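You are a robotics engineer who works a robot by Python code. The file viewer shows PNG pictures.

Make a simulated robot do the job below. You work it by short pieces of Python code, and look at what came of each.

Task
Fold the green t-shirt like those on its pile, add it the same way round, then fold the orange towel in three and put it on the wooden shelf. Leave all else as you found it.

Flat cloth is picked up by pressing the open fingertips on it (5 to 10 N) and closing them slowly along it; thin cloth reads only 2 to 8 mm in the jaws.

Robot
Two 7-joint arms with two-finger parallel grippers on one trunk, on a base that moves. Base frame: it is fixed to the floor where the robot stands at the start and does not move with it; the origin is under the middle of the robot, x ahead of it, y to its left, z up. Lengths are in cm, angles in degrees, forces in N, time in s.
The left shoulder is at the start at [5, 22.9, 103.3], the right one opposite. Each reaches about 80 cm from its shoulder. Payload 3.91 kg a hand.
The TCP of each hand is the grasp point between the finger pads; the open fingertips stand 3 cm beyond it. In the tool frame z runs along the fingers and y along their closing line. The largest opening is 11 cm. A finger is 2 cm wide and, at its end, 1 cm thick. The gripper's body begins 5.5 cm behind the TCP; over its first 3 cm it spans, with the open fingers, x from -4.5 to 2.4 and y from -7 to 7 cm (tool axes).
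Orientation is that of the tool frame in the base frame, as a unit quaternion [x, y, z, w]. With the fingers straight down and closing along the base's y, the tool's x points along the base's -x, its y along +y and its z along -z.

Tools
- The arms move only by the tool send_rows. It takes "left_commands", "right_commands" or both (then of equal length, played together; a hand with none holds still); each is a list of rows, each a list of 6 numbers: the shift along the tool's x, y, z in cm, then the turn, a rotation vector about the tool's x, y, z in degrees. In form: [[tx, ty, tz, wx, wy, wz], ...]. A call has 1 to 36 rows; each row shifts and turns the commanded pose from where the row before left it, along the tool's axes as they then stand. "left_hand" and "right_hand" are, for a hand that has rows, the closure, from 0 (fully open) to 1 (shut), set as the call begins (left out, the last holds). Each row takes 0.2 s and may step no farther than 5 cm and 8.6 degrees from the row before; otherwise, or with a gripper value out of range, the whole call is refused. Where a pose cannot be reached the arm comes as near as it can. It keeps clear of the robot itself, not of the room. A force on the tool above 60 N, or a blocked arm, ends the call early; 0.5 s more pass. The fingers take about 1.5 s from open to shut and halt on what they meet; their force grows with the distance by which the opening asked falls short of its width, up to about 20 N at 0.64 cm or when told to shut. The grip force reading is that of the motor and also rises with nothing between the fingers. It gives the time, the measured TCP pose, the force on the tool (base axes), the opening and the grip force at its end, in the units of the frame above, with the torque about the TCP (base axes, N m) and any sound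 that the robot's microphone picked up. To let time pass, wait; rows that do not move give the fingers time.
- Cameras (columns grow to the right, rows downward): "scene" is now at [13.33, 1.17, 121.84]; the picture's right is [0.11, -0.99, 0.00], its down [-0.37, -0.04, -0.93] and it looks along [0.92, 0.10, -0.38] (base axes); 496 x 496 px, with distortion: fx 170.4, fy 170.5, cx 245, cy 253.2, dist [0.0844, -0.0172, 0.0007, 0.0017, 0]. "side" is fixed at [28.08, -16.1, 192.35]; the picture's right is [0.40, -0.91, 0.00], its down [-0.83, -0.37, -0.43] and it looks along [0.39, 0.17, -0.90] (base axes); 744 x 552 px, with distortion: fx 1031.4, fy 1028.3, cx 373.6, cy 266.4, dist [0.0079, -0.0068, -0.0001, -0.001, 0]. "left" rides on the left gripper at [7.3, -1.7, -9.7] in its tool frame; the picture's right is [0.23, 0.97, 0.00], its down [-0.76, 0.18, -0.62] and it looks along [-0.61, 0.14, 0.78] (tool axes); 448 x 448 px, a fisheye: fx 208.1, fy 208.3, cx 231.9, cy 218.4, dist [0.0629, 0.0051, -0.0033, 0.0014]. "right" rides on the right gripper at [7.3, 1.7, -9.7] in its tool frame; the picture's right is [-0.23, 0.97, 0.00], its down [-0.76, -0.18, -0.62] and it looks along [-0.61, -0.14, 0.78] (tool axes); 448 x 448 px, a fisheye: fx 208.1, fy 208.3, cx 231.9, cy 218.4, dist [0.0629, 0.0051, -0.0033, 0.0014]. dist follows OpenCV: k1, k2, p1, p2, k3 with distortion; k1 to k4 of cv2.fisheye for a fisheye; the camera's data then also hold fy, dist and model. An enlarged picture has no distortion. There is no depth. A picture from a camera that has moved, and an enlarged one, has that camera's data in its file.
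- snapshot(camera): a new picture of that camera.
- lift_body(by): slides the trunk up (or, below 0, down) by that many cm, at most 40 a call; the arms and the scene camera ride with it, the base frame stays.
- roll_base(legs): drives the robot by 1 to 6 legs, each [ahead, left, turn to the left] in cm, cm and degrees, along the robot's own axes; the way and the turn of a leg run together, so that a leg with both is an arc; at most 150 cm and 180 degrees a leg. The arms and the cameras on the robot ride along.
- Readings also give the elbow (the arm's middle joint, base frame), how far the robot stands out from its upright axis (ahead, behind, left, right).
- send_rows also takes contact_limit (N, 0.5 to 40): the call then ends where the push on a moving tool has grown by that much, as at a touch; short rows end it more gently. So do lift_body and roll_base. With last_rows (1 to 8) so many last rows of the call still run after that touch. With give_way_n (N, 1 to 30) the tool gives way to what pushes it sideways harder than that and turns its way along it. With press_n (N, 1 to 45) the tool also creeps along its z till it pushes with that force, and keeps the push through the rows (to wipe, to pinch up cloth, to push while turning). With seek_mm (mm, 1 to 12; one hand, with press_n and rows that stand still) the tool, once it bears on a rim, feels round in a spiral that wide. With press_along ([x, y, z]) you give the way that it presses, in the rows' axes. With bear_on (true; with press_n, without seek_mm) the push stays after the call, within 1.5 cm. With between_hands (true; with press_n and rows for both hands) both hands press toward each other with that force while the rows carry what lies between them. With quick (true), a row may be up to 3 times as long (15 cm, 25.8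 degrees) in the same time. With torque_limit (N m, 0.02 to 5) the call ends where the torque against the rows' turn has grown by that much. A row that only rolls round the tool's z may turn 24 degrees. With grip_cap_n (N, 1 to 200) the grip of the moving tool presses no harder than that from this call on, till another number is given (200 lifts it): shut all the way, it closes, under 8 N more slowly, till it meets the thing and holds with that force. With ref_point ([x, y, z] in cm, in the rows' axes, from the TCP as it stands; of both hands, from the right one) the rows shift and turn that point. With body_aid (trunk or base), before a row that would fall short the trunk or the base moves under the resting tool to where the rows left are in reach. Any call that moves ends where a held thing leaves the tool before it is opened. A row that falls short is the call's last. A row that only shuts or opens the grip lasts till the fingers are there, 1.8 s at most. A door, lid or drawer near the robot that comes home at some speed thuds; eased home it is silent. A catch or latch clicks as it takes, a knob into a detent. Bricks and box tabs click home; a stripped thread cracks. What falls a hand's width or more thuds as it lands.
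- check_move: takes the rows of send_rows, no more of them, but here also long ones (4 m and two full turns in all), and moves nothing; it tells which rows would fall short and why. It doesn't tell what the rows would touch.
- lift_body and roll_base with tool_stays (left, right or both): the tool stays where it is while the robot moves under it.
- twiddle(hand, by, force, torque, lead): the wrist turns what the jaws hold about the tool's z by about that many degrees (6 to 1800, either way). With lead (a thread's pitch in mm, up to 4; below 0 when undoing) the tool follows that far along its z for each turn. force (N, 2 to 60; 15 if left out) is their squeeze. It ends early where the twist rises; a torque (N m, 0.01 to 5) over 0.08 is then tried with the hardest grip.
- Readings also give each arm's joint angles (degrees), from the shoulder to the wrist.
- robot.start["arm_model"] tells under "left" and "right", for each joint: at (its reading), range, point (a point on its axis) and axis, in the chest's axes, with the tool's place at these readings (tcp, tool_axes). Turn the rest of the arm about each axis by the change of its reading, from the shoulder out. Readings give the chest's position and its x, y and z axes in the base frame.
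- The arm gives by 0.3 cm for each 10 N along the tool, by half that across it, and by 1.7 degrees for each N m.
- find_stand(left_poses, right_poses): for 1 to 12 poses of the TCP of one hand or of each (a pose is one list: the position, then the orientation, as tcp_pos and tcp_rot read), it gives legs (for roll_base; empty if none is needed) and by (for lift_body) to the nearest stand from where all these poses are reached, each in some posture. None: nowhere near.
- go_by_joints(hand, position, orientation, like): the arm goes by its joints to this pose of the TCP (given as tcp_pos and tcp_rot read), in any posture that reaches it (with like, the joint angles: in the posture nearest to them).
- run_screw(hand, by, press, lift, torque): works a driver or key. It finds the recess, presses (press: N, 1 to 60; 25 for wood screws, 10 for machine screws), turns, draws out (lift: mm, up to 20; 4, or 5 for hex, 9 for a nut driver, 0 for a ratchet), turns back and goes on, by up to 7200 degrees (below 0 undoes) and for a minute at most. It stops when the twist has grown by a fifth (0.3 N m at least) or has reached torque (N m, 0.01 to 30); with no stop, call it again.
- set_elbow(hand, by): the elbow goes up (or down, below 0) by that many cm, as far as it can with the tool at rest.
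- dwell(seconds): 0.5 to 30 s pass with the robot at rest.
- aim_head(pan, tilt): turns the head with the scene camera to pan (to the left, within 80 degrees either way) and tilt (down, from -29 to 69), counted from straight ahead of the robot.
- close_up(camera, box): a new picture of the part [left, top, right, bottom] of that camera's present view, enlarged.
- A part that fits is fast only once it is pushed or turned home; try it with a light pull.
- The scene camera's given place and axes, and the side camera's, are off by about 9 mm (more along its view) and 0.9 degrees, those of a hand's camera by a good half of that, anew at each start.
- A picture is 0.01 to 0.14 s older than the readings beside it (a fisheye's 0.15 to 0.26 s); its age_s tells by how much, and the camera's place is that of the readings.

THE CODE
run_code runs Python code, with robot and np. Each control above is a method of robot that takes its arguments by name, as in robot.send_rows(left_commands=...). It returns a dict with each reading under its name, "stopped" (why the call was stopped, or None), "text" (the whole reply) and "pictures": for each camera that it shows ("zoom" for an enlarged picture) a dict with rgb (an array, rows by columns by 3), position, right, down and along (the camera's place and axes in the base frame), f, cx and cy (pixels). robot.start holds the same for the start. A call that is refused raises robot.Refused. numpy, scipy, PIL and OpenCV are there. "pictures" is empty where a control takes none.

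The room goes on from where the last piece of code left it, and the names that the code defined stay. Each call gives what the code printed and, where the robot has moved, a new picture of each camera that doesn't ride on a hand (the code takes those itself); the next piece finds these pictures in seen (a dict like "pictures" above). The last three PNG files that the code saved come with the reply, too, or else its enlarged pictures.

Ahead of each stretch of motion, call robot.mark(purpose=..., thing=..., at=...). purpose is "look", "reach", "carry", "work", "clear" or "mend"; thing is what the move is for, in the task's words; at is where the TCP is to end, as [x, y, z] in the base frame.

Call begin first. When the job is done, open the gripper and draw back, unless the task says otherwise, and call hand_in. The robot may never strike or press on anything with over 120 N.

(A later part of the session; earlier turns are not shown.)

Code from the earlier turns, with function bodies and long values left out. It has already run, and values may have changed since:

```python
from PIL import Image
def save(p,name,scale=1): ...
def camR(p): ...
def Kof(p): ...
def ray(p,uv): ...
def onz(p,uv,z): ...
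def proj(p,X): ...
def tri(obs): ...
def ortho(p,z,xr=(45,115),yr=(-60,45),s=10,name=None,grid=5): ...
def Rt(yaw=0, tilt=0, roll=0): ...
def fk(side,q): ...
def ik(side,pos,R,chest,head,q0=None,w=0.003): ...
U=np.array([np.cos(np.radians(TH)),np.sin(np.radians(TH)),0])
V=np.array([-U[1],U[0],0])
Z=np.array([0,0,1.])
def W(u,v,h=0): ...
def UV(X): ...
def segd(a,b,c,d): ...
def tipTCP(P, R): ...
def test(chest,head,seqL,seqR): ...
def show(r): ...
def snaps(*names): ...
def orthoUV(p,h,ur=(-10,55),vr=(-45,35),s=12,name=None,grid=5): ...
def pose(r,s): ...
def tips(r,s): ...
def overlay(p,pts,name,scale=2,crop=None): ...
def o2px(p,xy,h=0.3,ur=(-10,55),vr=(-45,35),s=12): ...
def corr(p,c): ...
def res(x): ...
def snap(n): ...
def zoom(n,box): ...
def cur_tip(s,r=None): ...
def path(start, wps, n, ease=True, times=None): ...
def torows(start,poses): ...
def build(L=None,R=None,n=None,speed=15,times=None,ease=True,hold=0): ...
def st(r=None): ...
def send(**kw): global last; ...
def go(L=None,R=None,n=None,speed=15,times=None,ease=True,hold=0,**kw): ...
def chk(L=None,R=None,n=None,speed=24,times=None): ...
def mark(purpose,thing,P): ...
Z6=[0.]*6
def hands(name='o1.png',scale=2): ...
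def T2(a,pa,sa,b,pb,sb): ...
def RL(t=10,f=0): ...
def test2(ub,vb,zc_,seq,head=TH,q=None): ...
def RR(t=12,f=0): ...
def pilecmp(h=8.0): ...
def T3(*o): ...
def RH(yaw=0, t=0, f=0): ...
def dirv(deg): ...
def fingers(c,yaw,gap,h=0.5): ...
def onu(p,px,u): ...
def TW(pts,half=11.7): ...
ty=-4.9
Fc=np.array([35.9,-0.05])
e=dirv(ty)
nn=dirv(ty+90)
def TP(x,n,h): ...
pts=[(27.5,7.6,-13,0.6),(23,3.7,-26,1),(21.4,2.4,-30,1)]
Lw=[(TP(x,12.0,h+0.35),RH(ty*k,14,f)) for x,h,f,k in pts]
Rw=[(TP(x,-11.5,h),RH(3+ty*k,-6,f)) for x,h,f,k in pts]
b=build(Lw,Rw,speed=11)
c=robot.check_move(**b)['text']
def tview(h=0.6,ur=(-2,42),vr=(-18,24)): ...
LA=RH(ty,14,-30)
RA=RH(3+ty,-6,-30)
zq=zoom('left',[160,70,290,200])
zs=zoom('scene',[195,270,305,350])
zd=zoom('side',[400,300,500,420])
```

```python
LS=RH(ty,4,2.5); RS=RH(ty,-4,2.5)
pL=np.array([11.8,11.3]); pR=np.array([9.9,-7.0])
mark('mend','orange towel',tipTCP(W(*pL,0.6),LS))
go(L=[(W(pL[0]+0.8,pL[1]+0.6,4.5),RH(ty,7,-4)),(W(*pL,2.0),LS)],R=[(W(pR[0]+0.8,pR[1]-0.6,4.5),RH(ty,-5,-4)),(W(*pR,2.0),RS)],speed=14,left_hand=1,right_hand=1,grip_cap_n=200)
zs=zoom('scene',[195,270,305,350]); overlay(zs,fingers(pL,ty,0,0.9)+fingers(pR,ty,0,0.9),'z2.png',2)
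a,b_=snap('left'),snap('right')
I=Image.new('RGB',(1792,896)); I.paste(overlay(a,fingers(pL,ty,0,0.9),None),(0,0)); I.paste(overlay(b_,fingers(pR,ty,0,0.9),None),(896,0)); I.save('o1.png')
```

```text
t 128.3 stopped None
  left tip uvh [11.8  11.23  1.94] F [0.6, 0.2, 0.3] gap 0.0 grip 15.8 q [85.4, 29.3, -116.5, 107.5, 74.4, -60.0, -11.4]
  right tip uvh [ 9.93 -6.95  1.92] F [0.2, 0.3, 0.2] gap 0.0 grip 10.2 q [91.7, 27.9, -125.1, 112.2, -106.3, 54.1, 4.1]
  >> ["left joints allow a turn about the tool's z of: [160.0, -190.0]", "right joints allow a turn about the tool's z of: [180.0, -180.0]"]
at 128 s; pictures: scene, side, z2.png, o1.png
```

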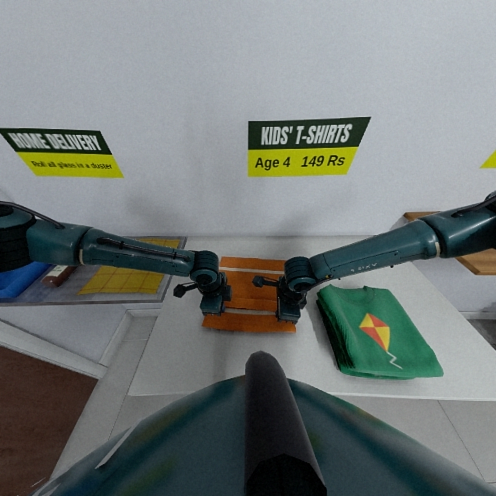

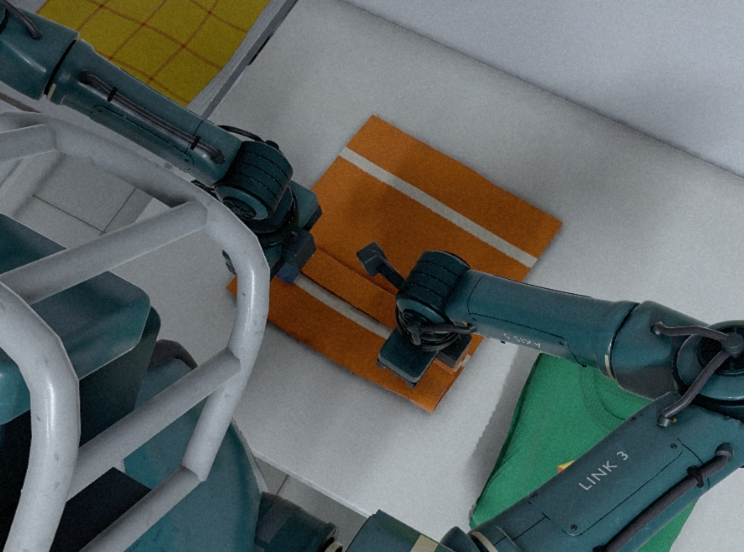

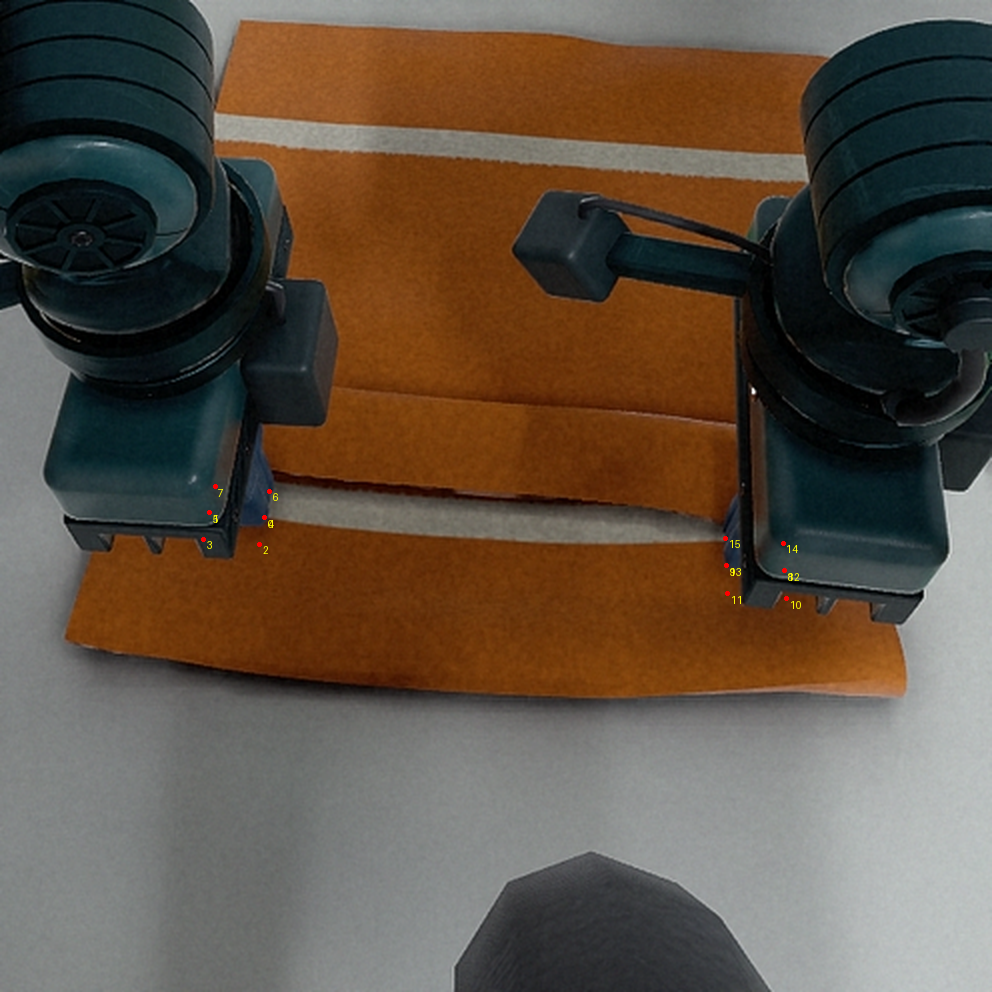

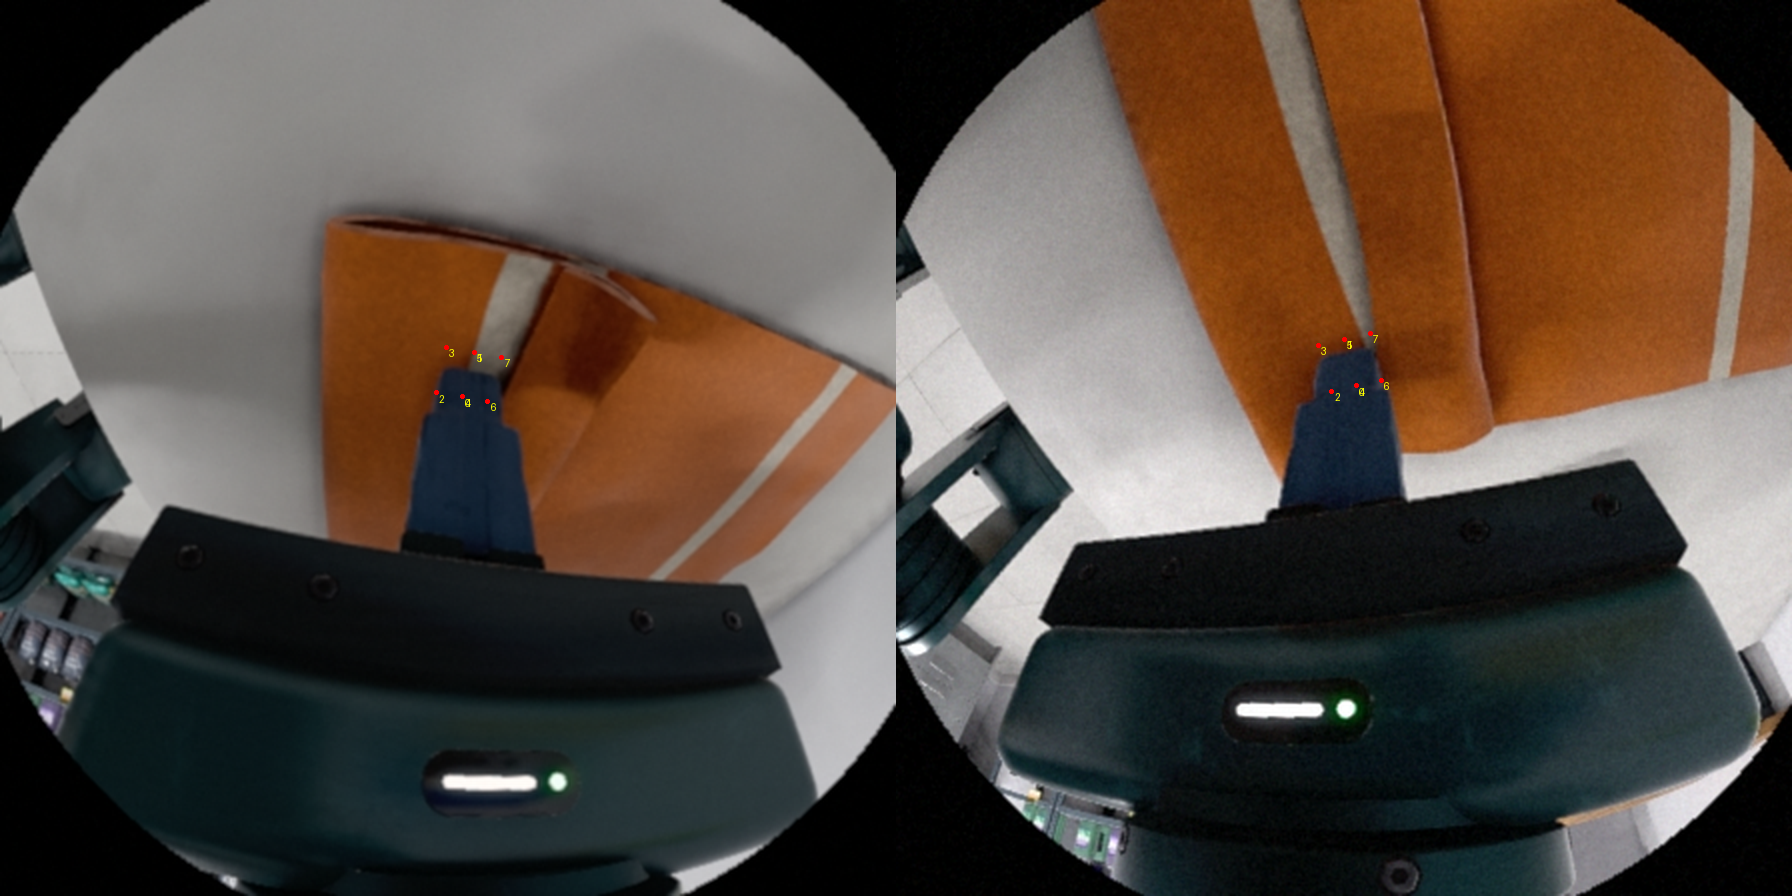

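```python
pR=np.array([9.5,-7.0])
go(L=[(W(*pL,0.7),LS)],R=[(W(*pR,0.7),RS)],n=3,contact_limit=4)
send(left_commands=[Z6]*2,right_commands=[Z6]*2,press_n=4)
def tool_rows(s,dv,n,first=None):
    R=cur_tip(s)[1]; return [[float(x) for x in R.inv().apply(dv/n)]+[0.,0.,0.] for i in range(n)]
e3=e[0]*U+e[1]*V
send(left_commands=tool_rows('left',4.5*e3,6),right_commands=tool_rows('right',4.5*e3,6),press_n=4,left_hand=0.18,right_hand=0.18)
a,b_=hands('o2.png'); save(zoom('scene',[195,270,305,350]),'z2.png',2)
```

```text
t 129.2 stopped None
  left tip uvh [11.79 11.34  0.83] F [0.8, 0.0, 2.8] gap 0.0 grip 15.8 q [83.9, 29.3, -116.8, 106.5, 73.3, -58.7, -11.7]
  right tip uvh [ 9.57 -7.04  0.88] F [1.5, 0.0, 3.5] gap 0.0 grip 10.0 q [90.2, 27.7, -125.7, 111.8, -108.2, 53.6, 5.0]
  >> ["left joints allow a turn about the tool's z of: [160.0, -190.0]", "right joints allow a turn about the tool's z of: [180.0, -180.0]"]
t 130.1 stopped None
  left tip uvh [11.79 11.33  0.78] F [0.6, 0.6, 4.3] gap 0.0 grip 16.1 q [83.8, 29.3, -116.8, 106.4, 73.2, -58.7, -11.8]
  right tip uvh [ 9.55 -7.04  0.89] F [1.4, 0.2, 3.5] gap 0.0 grip 9.9 q [90.2, 27.7, -125.7, 111.9, -108.3, 53.6, 5.1]
  >> ["left joints allow a turn about the tool's z of: [160.0, -190.0]", "right joints allow a turn about the tool's z of: [180.0, -180.0]"]
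t 131.8 stopped None
  left tip uvh [16.18 10.96  0.92] F [-0.6, 0.1, 3.6] gap 8.99 grip 0.6 q [83.3, 26.5, -114.2, 96.2, 79.7, -59.4, -21.3]
  right tip uvh [13.9  -7.44  0.88] F [-0.8, 0.0, 2.9] gap 9.02 grip 0.3 q [89.8, 27.2, -123.7, 103.0, -101.1, 53.1, -5.3]
  >> ["left joints allow a turn about the tool's z of: [150.0, -200.0]", "right joints allow a turn about the tool's z of: [180.0, -170.0]"]
at 132 s; pictures: scene, side, o2.png, z2.png
```

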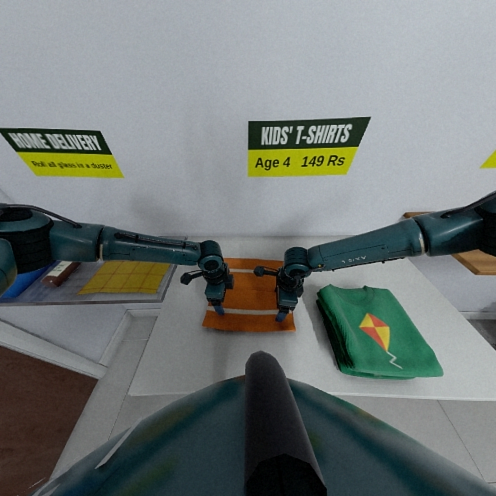

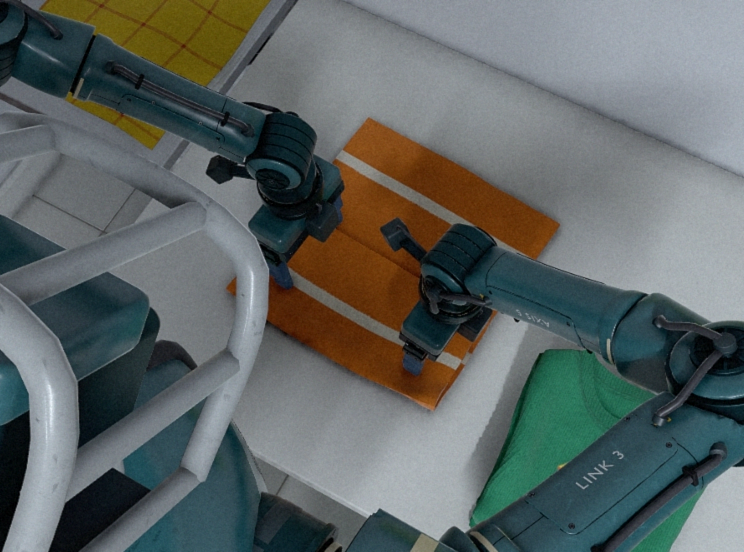

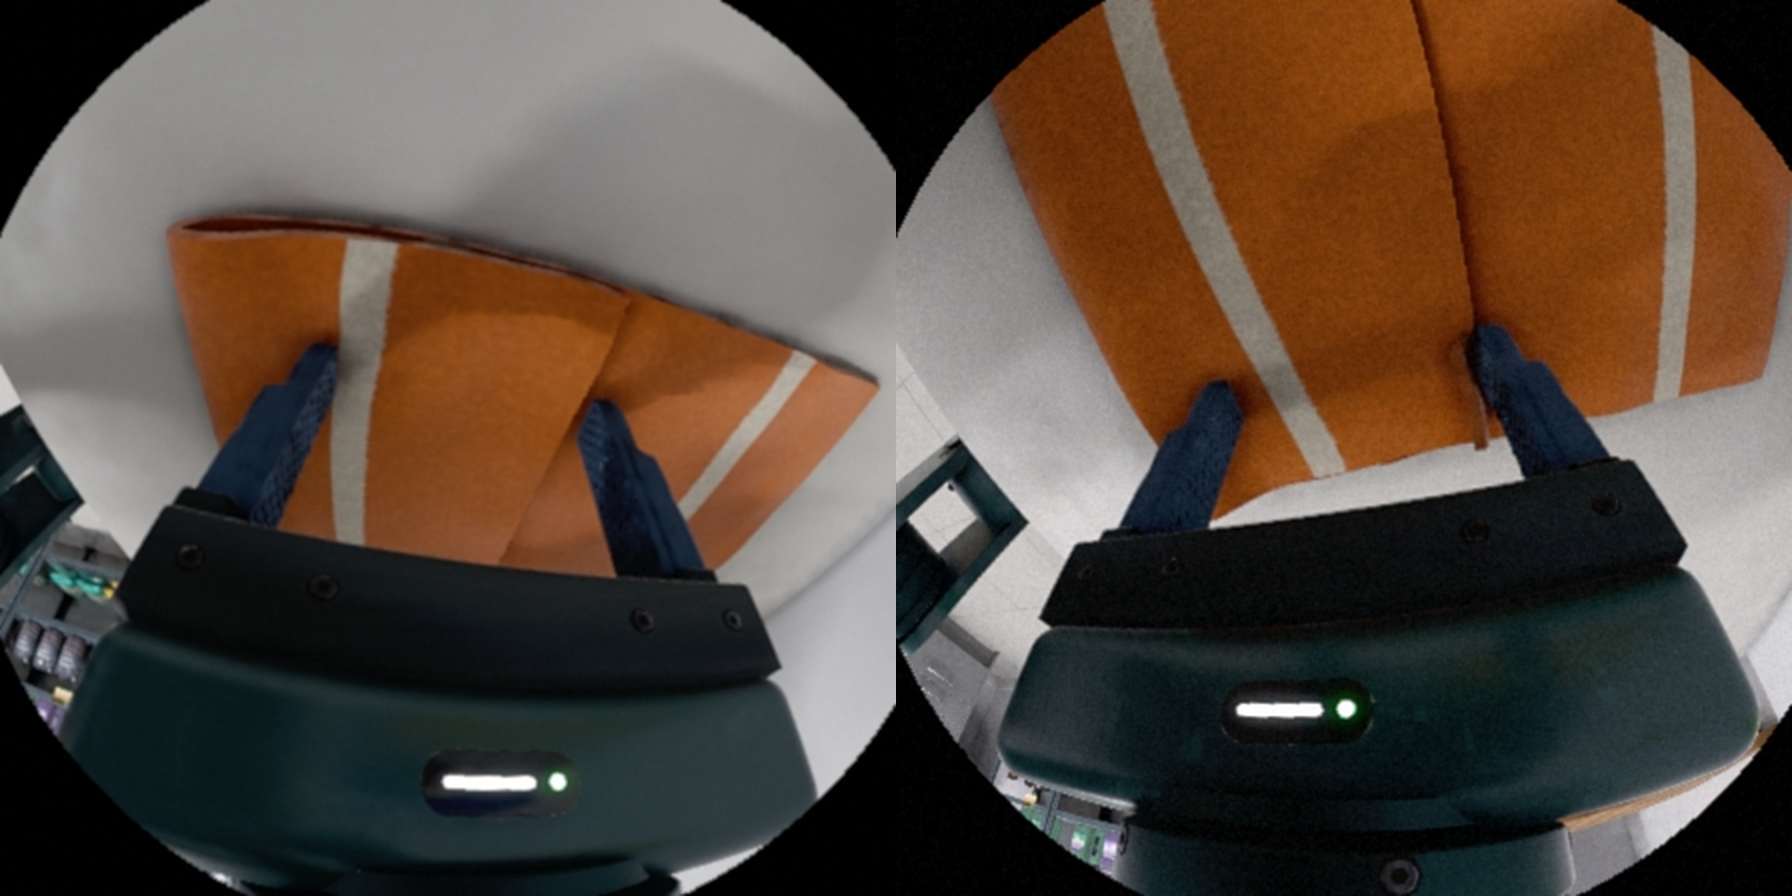

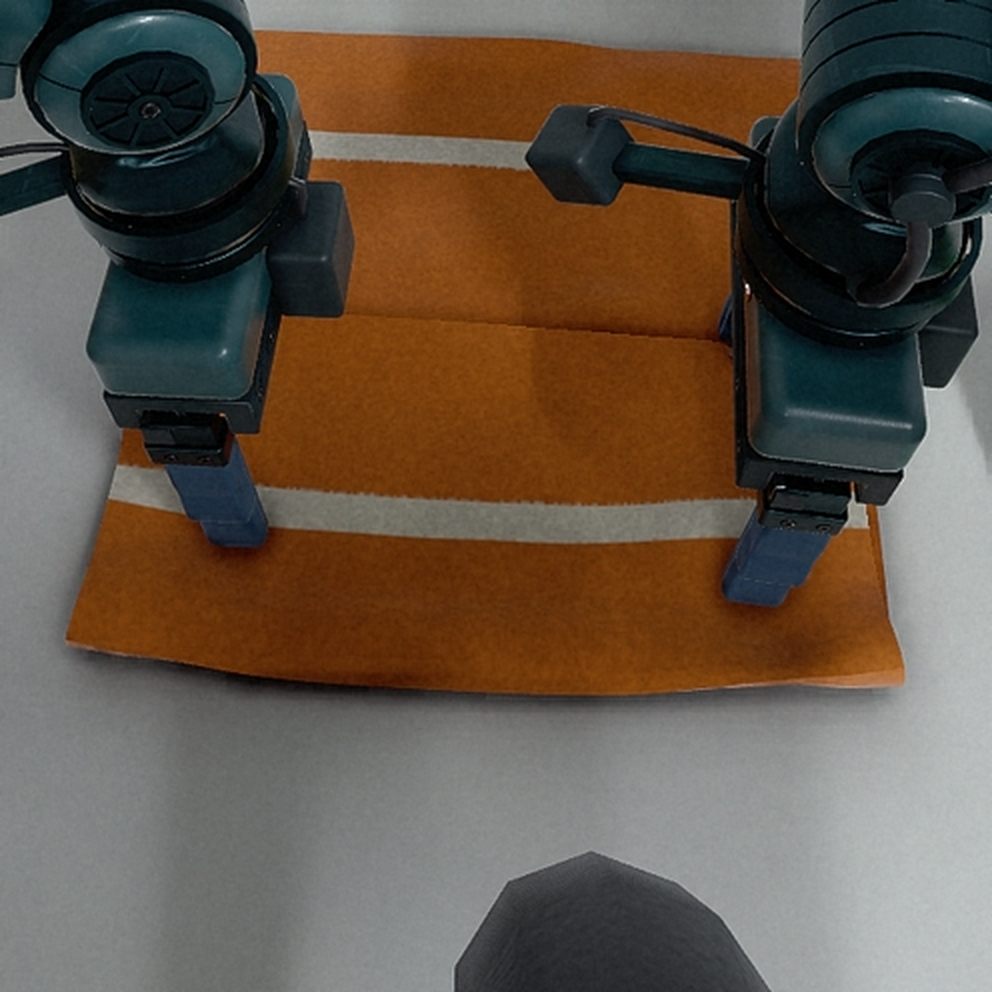

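```python
save(zoom('right',[240,140,340,240]),'z1.png',2); tview()
```

```text
at 132 s; pictures: z1.png, o1.png
```

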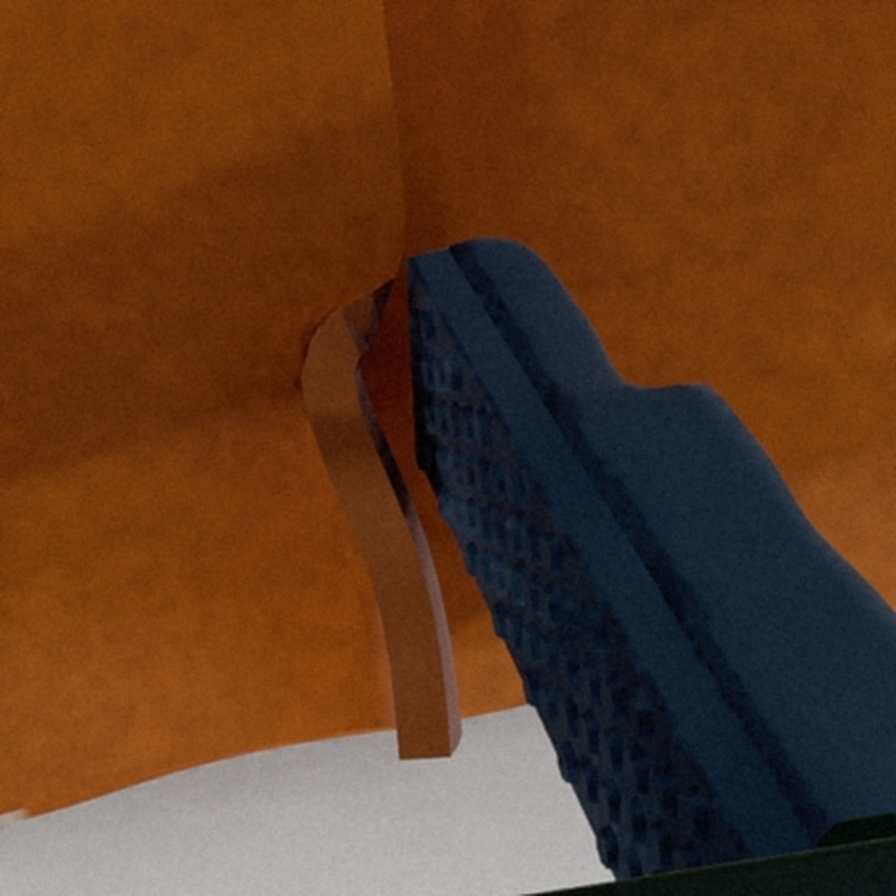

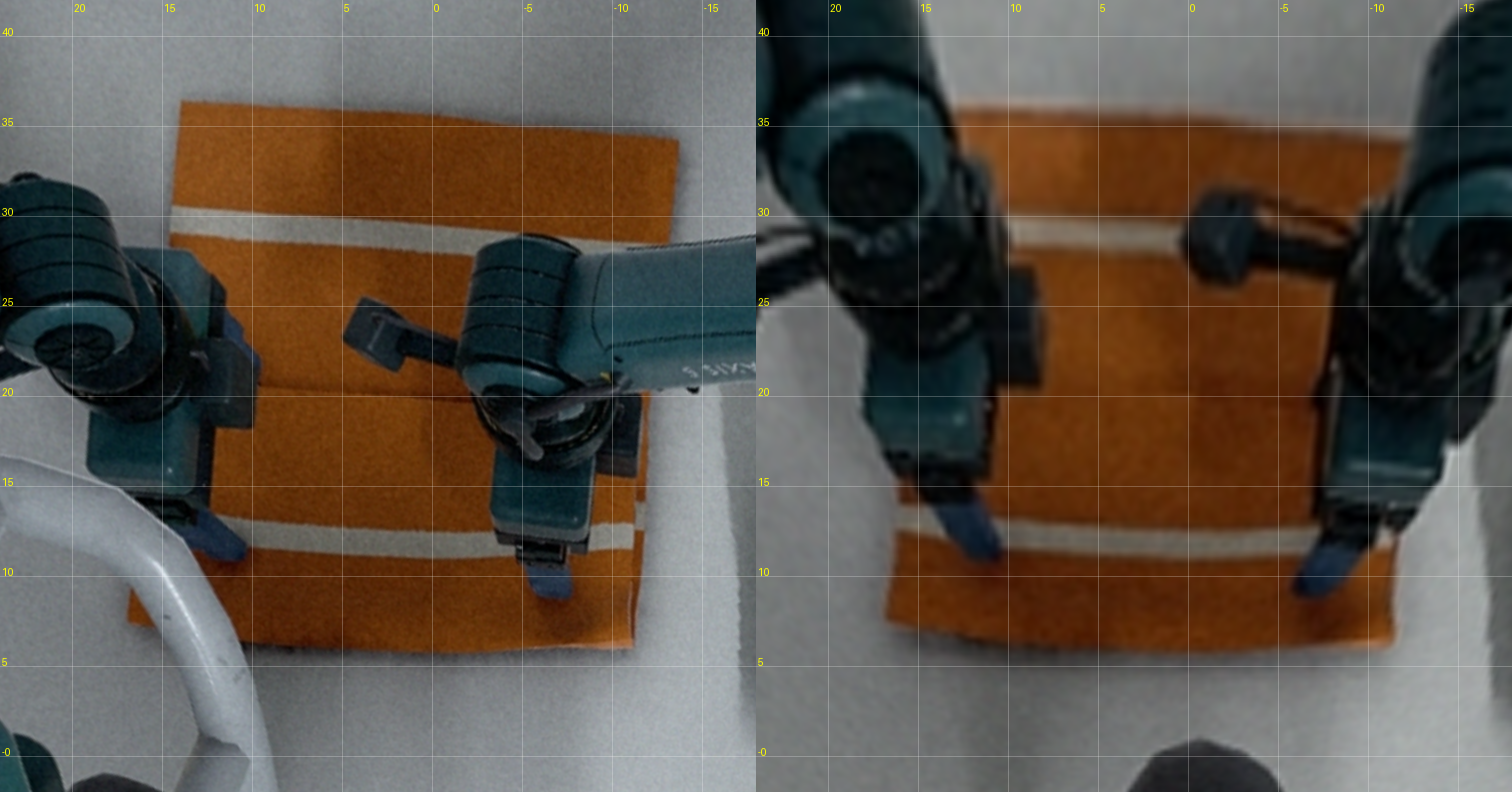

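```python
ty=-4.5; Fc=np.array([35.3,0.15]); e=dirv(ty); nn=dirv(ty+90); e3=e[0]*U+e[1]*V
LA=RH(ty,12,0); RA=RH(ty,-8,0)
pl_,_=cur_tip('left'); pr_,_=cur_tip('right')
Lw=[(pl_+1.0*e3+3.0*Z,LS),(TP(10,11,5),RH(ty,8,1)),(TP(2.7,11.8,2.2),LA)]; Rw=[(pr_+1.0*e3+3.0*Z,RS),(TP(11,-10.5,5),RH(ty,-6,1)),(TP(2.7,-11.8,2.2),RA)]
chk(Lw+[(TP(2.7,11.8,0.3),LA)],Rw+[(TP(2.7,-11.8,0.3),RA)],n=16)
b=build(Lw[:1],Rw[:1],n=3,ease=False)
```

```text
16 rows: every row is in reach
at 132 s; pictures: scene, side
```

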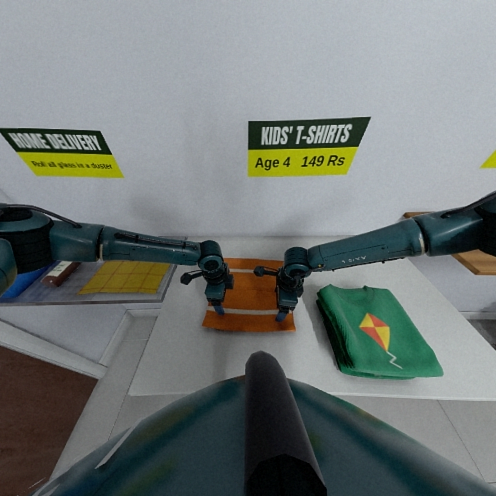

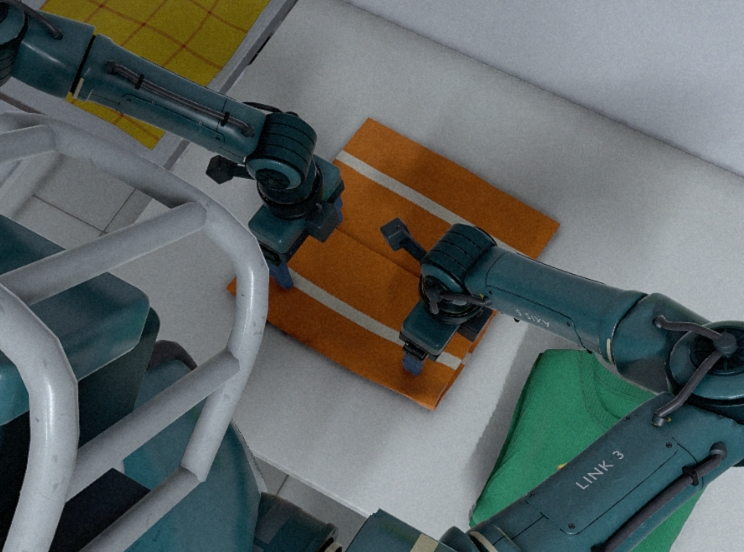

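```python
mark('reach','orange towel',tipTCP(TP(2.7,11.8,0.3),LA))
send(**b)
go(Lw[1:],Rw[1:],speed=18,left_hand=0.62,right_hand=0.62)
def both(pl,pr,name='o2.png'):
    a,b_=snap('left'),snap('right'); I=Image.new('RGB',(1792,896)); I.paste(overlay(a,pl,None),(0,0)); I.paste(overlay(b_,pr,None),(896,0)); I.save(name)
cL=Fc-2.7*e+11.8*nn; cR=Fc-2.7*e-11.8*nn
both(fingers(cL,ty,4.2,0.3),fingers(cR,ty,4.2,0.3)); save(zoom('scene',[195,250,305,350]),'z2.png',2)
```

```text
t 133.0 stopped None
  left tip uvh [17.26 10.83  3.76] F [0.6, -0.1, -0.2] gap 8.99 grip 0.1 q [86.0, 27.2, -112.2, 97.2, 81.7, -62.0, -22.1]
  right tip uvh [14.93 -7.56  3.81] F [0.3, -0.1, -0.1] gap 9.02 grip 0.1 q [92.9, 28.5, -121.7, 104.0, -97.4, 55.7, -8.3]
  >> ["left joints allow a turn about the tool's z of: [150.0, -200.0]", "right joints allow a turn about the tool's z of: [180.0, -160.0]"]
t 134.7 stopped None
  left tip uvh [33.5  12.05  2.26] F [0.5, 0.2, -0.1] gap 4.17 grip 0.0 q [75.6, 8.6, -98.2, 35.0, 102.4, -68.2, -71.2]
  right tip uvh [ 31.69 -11.32   2.23] F [0.4, 0.2, 0.0] gap 4.17 grip 0.1 q [81.2, 17.6, -110.0, 51.2, -75.0, 62.4, -55.1]
  >> ["left joints allow a turn about the tool's z of: [100.0, -240.0]", "right joints allow a turn about the tool's z of: [230.0, -110.0]"]
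at 135 s; pictures: scene, side, o2.png, z2.png
```

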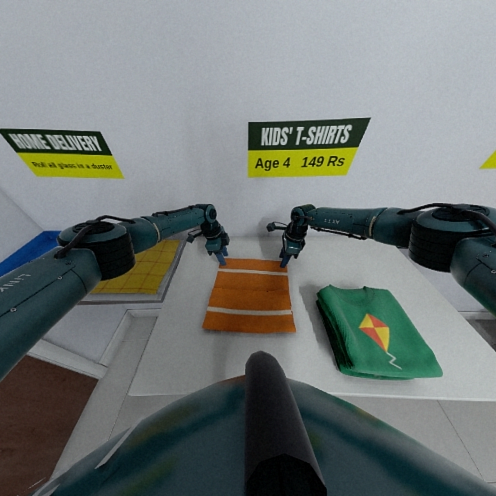

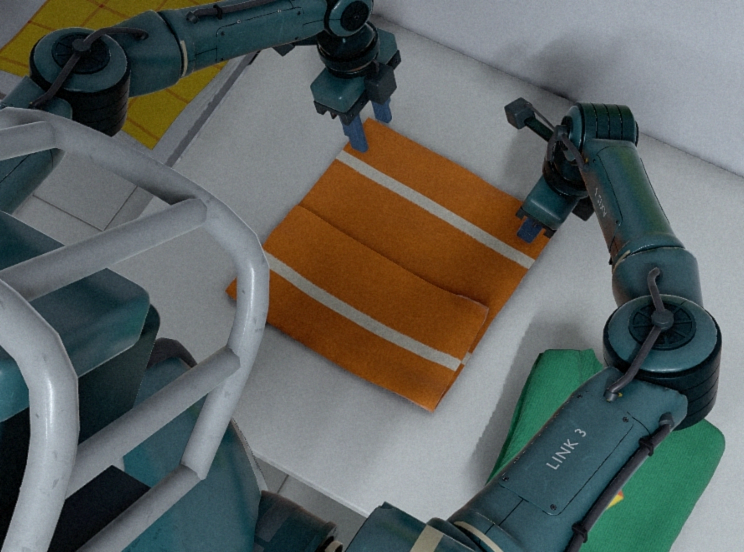

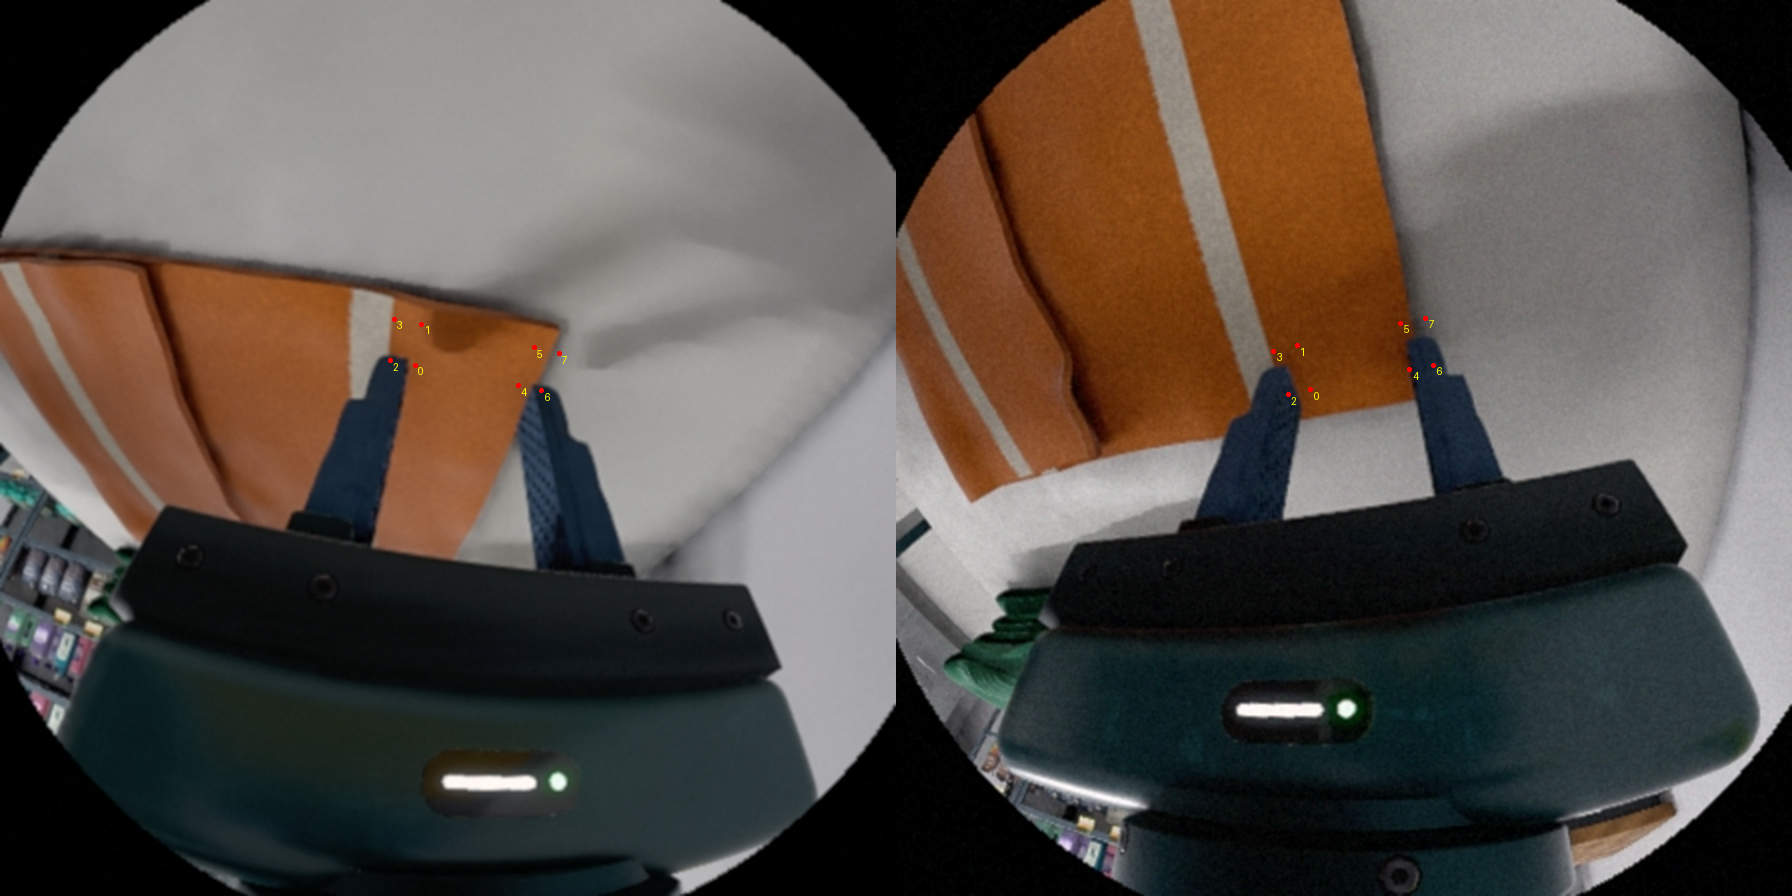

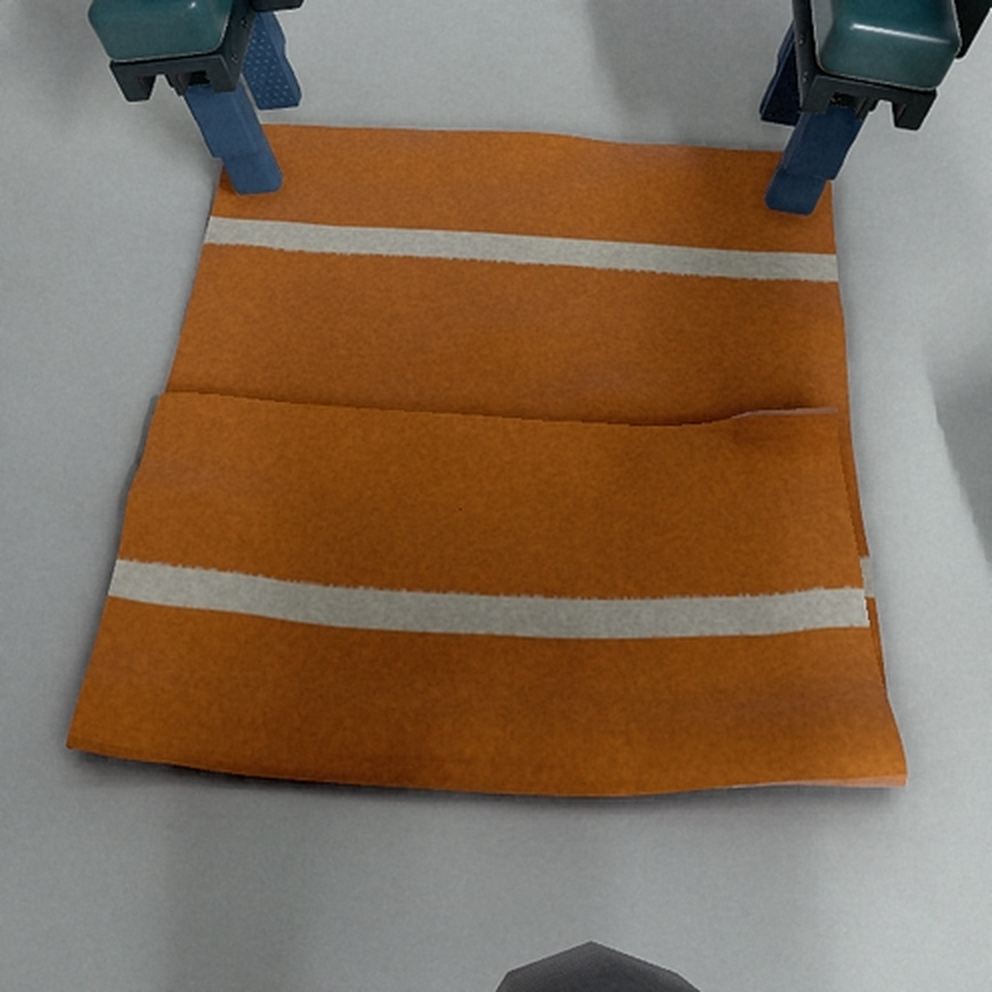

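```python
go(L=[(TP(3.05,11.8,0.55),LA)],R=[(TP(3.05,-11.7,0.45),RA)],n=4,contact_limit=5)
send(left_commands=[Z6]*3,right_commands=[Z6]*3,press_n=8)
send(left_commands=tool_rows('left',-1.8*e3,12),right_commands=tool_rows('right',-1.8*e3,12),press_n=8,left_hand=1,right_hand=1,grip_cap_n=7)
last=robot.dwell(seconds=0.5); st()
a,b_=hands('o2.png')
```

```text
t 135.8 stopped None
  left tip uvh [33.29 12.27  0.7 ] F [1.0, 0.6, 2.8] gap 4.17 grip 0.1 q [74.1, 9.1, -98.3, 35.5, 101.2, -66.0, -70.6]
  right tip uvh [ 31.36 -11.35   0.45] F [0.5, 0.1, 0.3] gap 4.17 grip 0.1 q [79.3, 17.2, -110.3, 50.3, -75.6, 60.7, -55.3]
  >> ["left joints allow a turn about the tool's z of: [100.0, -240.0]", "right joints allow a turn about the tool's z of: [240.0, -110.0]"]
t 136.7 stopped None
  left tip uvh [33.31 12.28  0.63] F [0.9, 1.2, 7.5] gap 4.17 grip 0.1 q [73.9, 8.6, -98.1, 34.5, 101.2, -66.1, -71.1]
  right tip uvh [ 31.37 -11.3    0.2 ] F [-0.5, -0.2, 7.7] gap 4.2 grip 1.0 q [78.8, 16.7, -110.1, 49.2, -75.5, 60.7, -56.3]
  >> ["left joints allow a turn about the tool's z of: [100.0, -240.0]", "right joints allow a turn about the tool's z of: [240.0, -110.0]"]
t 139.6 stopped None
  left tip uvh [31.54 12.26  0.59] F [2.2, -0.2, 7.7] gap 0.48 grip 16.5 q [74.3, 14.0, -99.0, 46.1, 98.9, -63.9, -64.5]
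  right tip uvh [ 29.67 -11.14   0.19] F [1.6, 0.6, 8.5] gap 0.53 grip 9.9 q [80.1, 20.2, -111.5, 57.8, -77.8, 58.1, -50.9]
  >> ["left joints allow a turn about the tool's z of: [100.0, -240.0]", "right joints allow a turn about the tool's z of: [230.0, -120.0]"]
t 140.1 stopped None
  left tip uvh [31.53 12.25  0.58] F [1.7, 1.2, 8.0] gap 0.5 grip 8.3 q [74.4, 13.7, -99.1, 45.8, 98.8, -64.1, -64.8]
  right tip uvh [ 29.67 -11.12   0.19] F [1.8, 0.3, 8.5] gap 0.56 grip 8.1 q [80.0, 20.1, -111.4, 57.5, -77.6, 58.3, -51.1]
at 140 s; pictures: scene, side, o2.png
```

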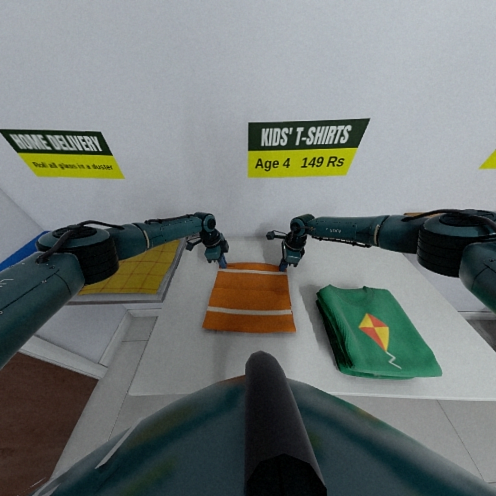

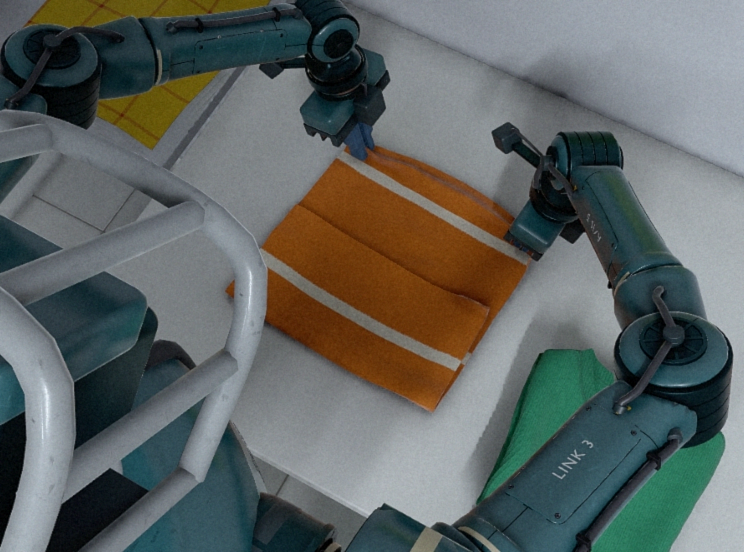

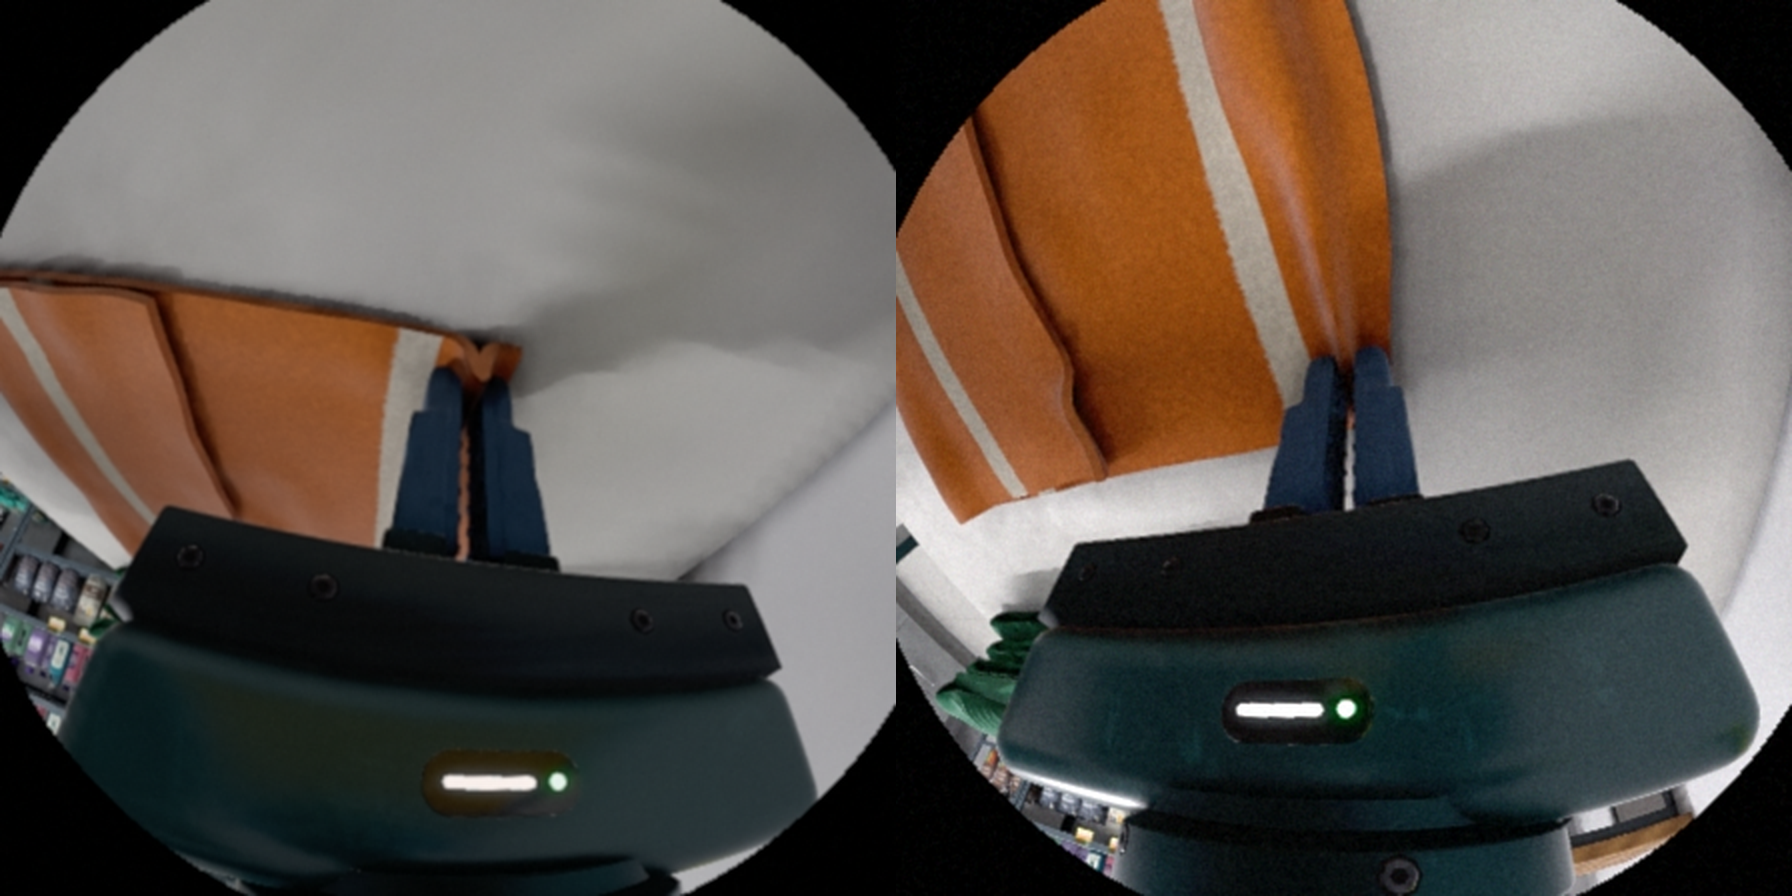

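```python
pts=[(8.0,5.0,4),(14.5,8.8,14),(20.3,6.0,24),(22.9,3.0,30)]
Lw=[(TP(x,11.85,h+0.3),RH(ty,12,f)) for x,h,f in pts]; Rw=[(TP(x,-11.7,h),RH(ty,-8,f)) for x,h,f in pts]
b=build(Lw,Rw,speed=11); c=robot.check_move(**b)['text']; print(len(b['left_commands']),c)
if 'every row' in c:
    mark('work','orange towel',tipTCP(*Lw[-1]))
    send(**b); a,b_=hands('o2.png'); tview(1.2,ur=(-2,30)); save(zoom('scene',[195,270,305,350]),'z2.png',2)
```

```text
15 every row is in reach
t 143.6 stopped None
  left tip uvh [13.28 13.7   2.97] F [0.8, -1.8, -0.5] gap 0.5 grip 8.1 q [71.6, 46.7, -111.0, 123.7, 26.6, -56.0, 2.7]
  right tip uvh [11.43 -9.68  2.69] F [1.3, 2.4, -0.2] gap 0.53 grip 7.6 q [82.5, 37.9, -125.8, 126.7, -155.6, 65.5, 25.9]
  >> ["left joints allow a turn about the tool's z of: [210.0, -250.0]", "right joints allow a turn about the tool's z of: [190.0, -220.0]"]
at 144 s; pictures: scene, side, o2.png, o1.png, z2.png
```

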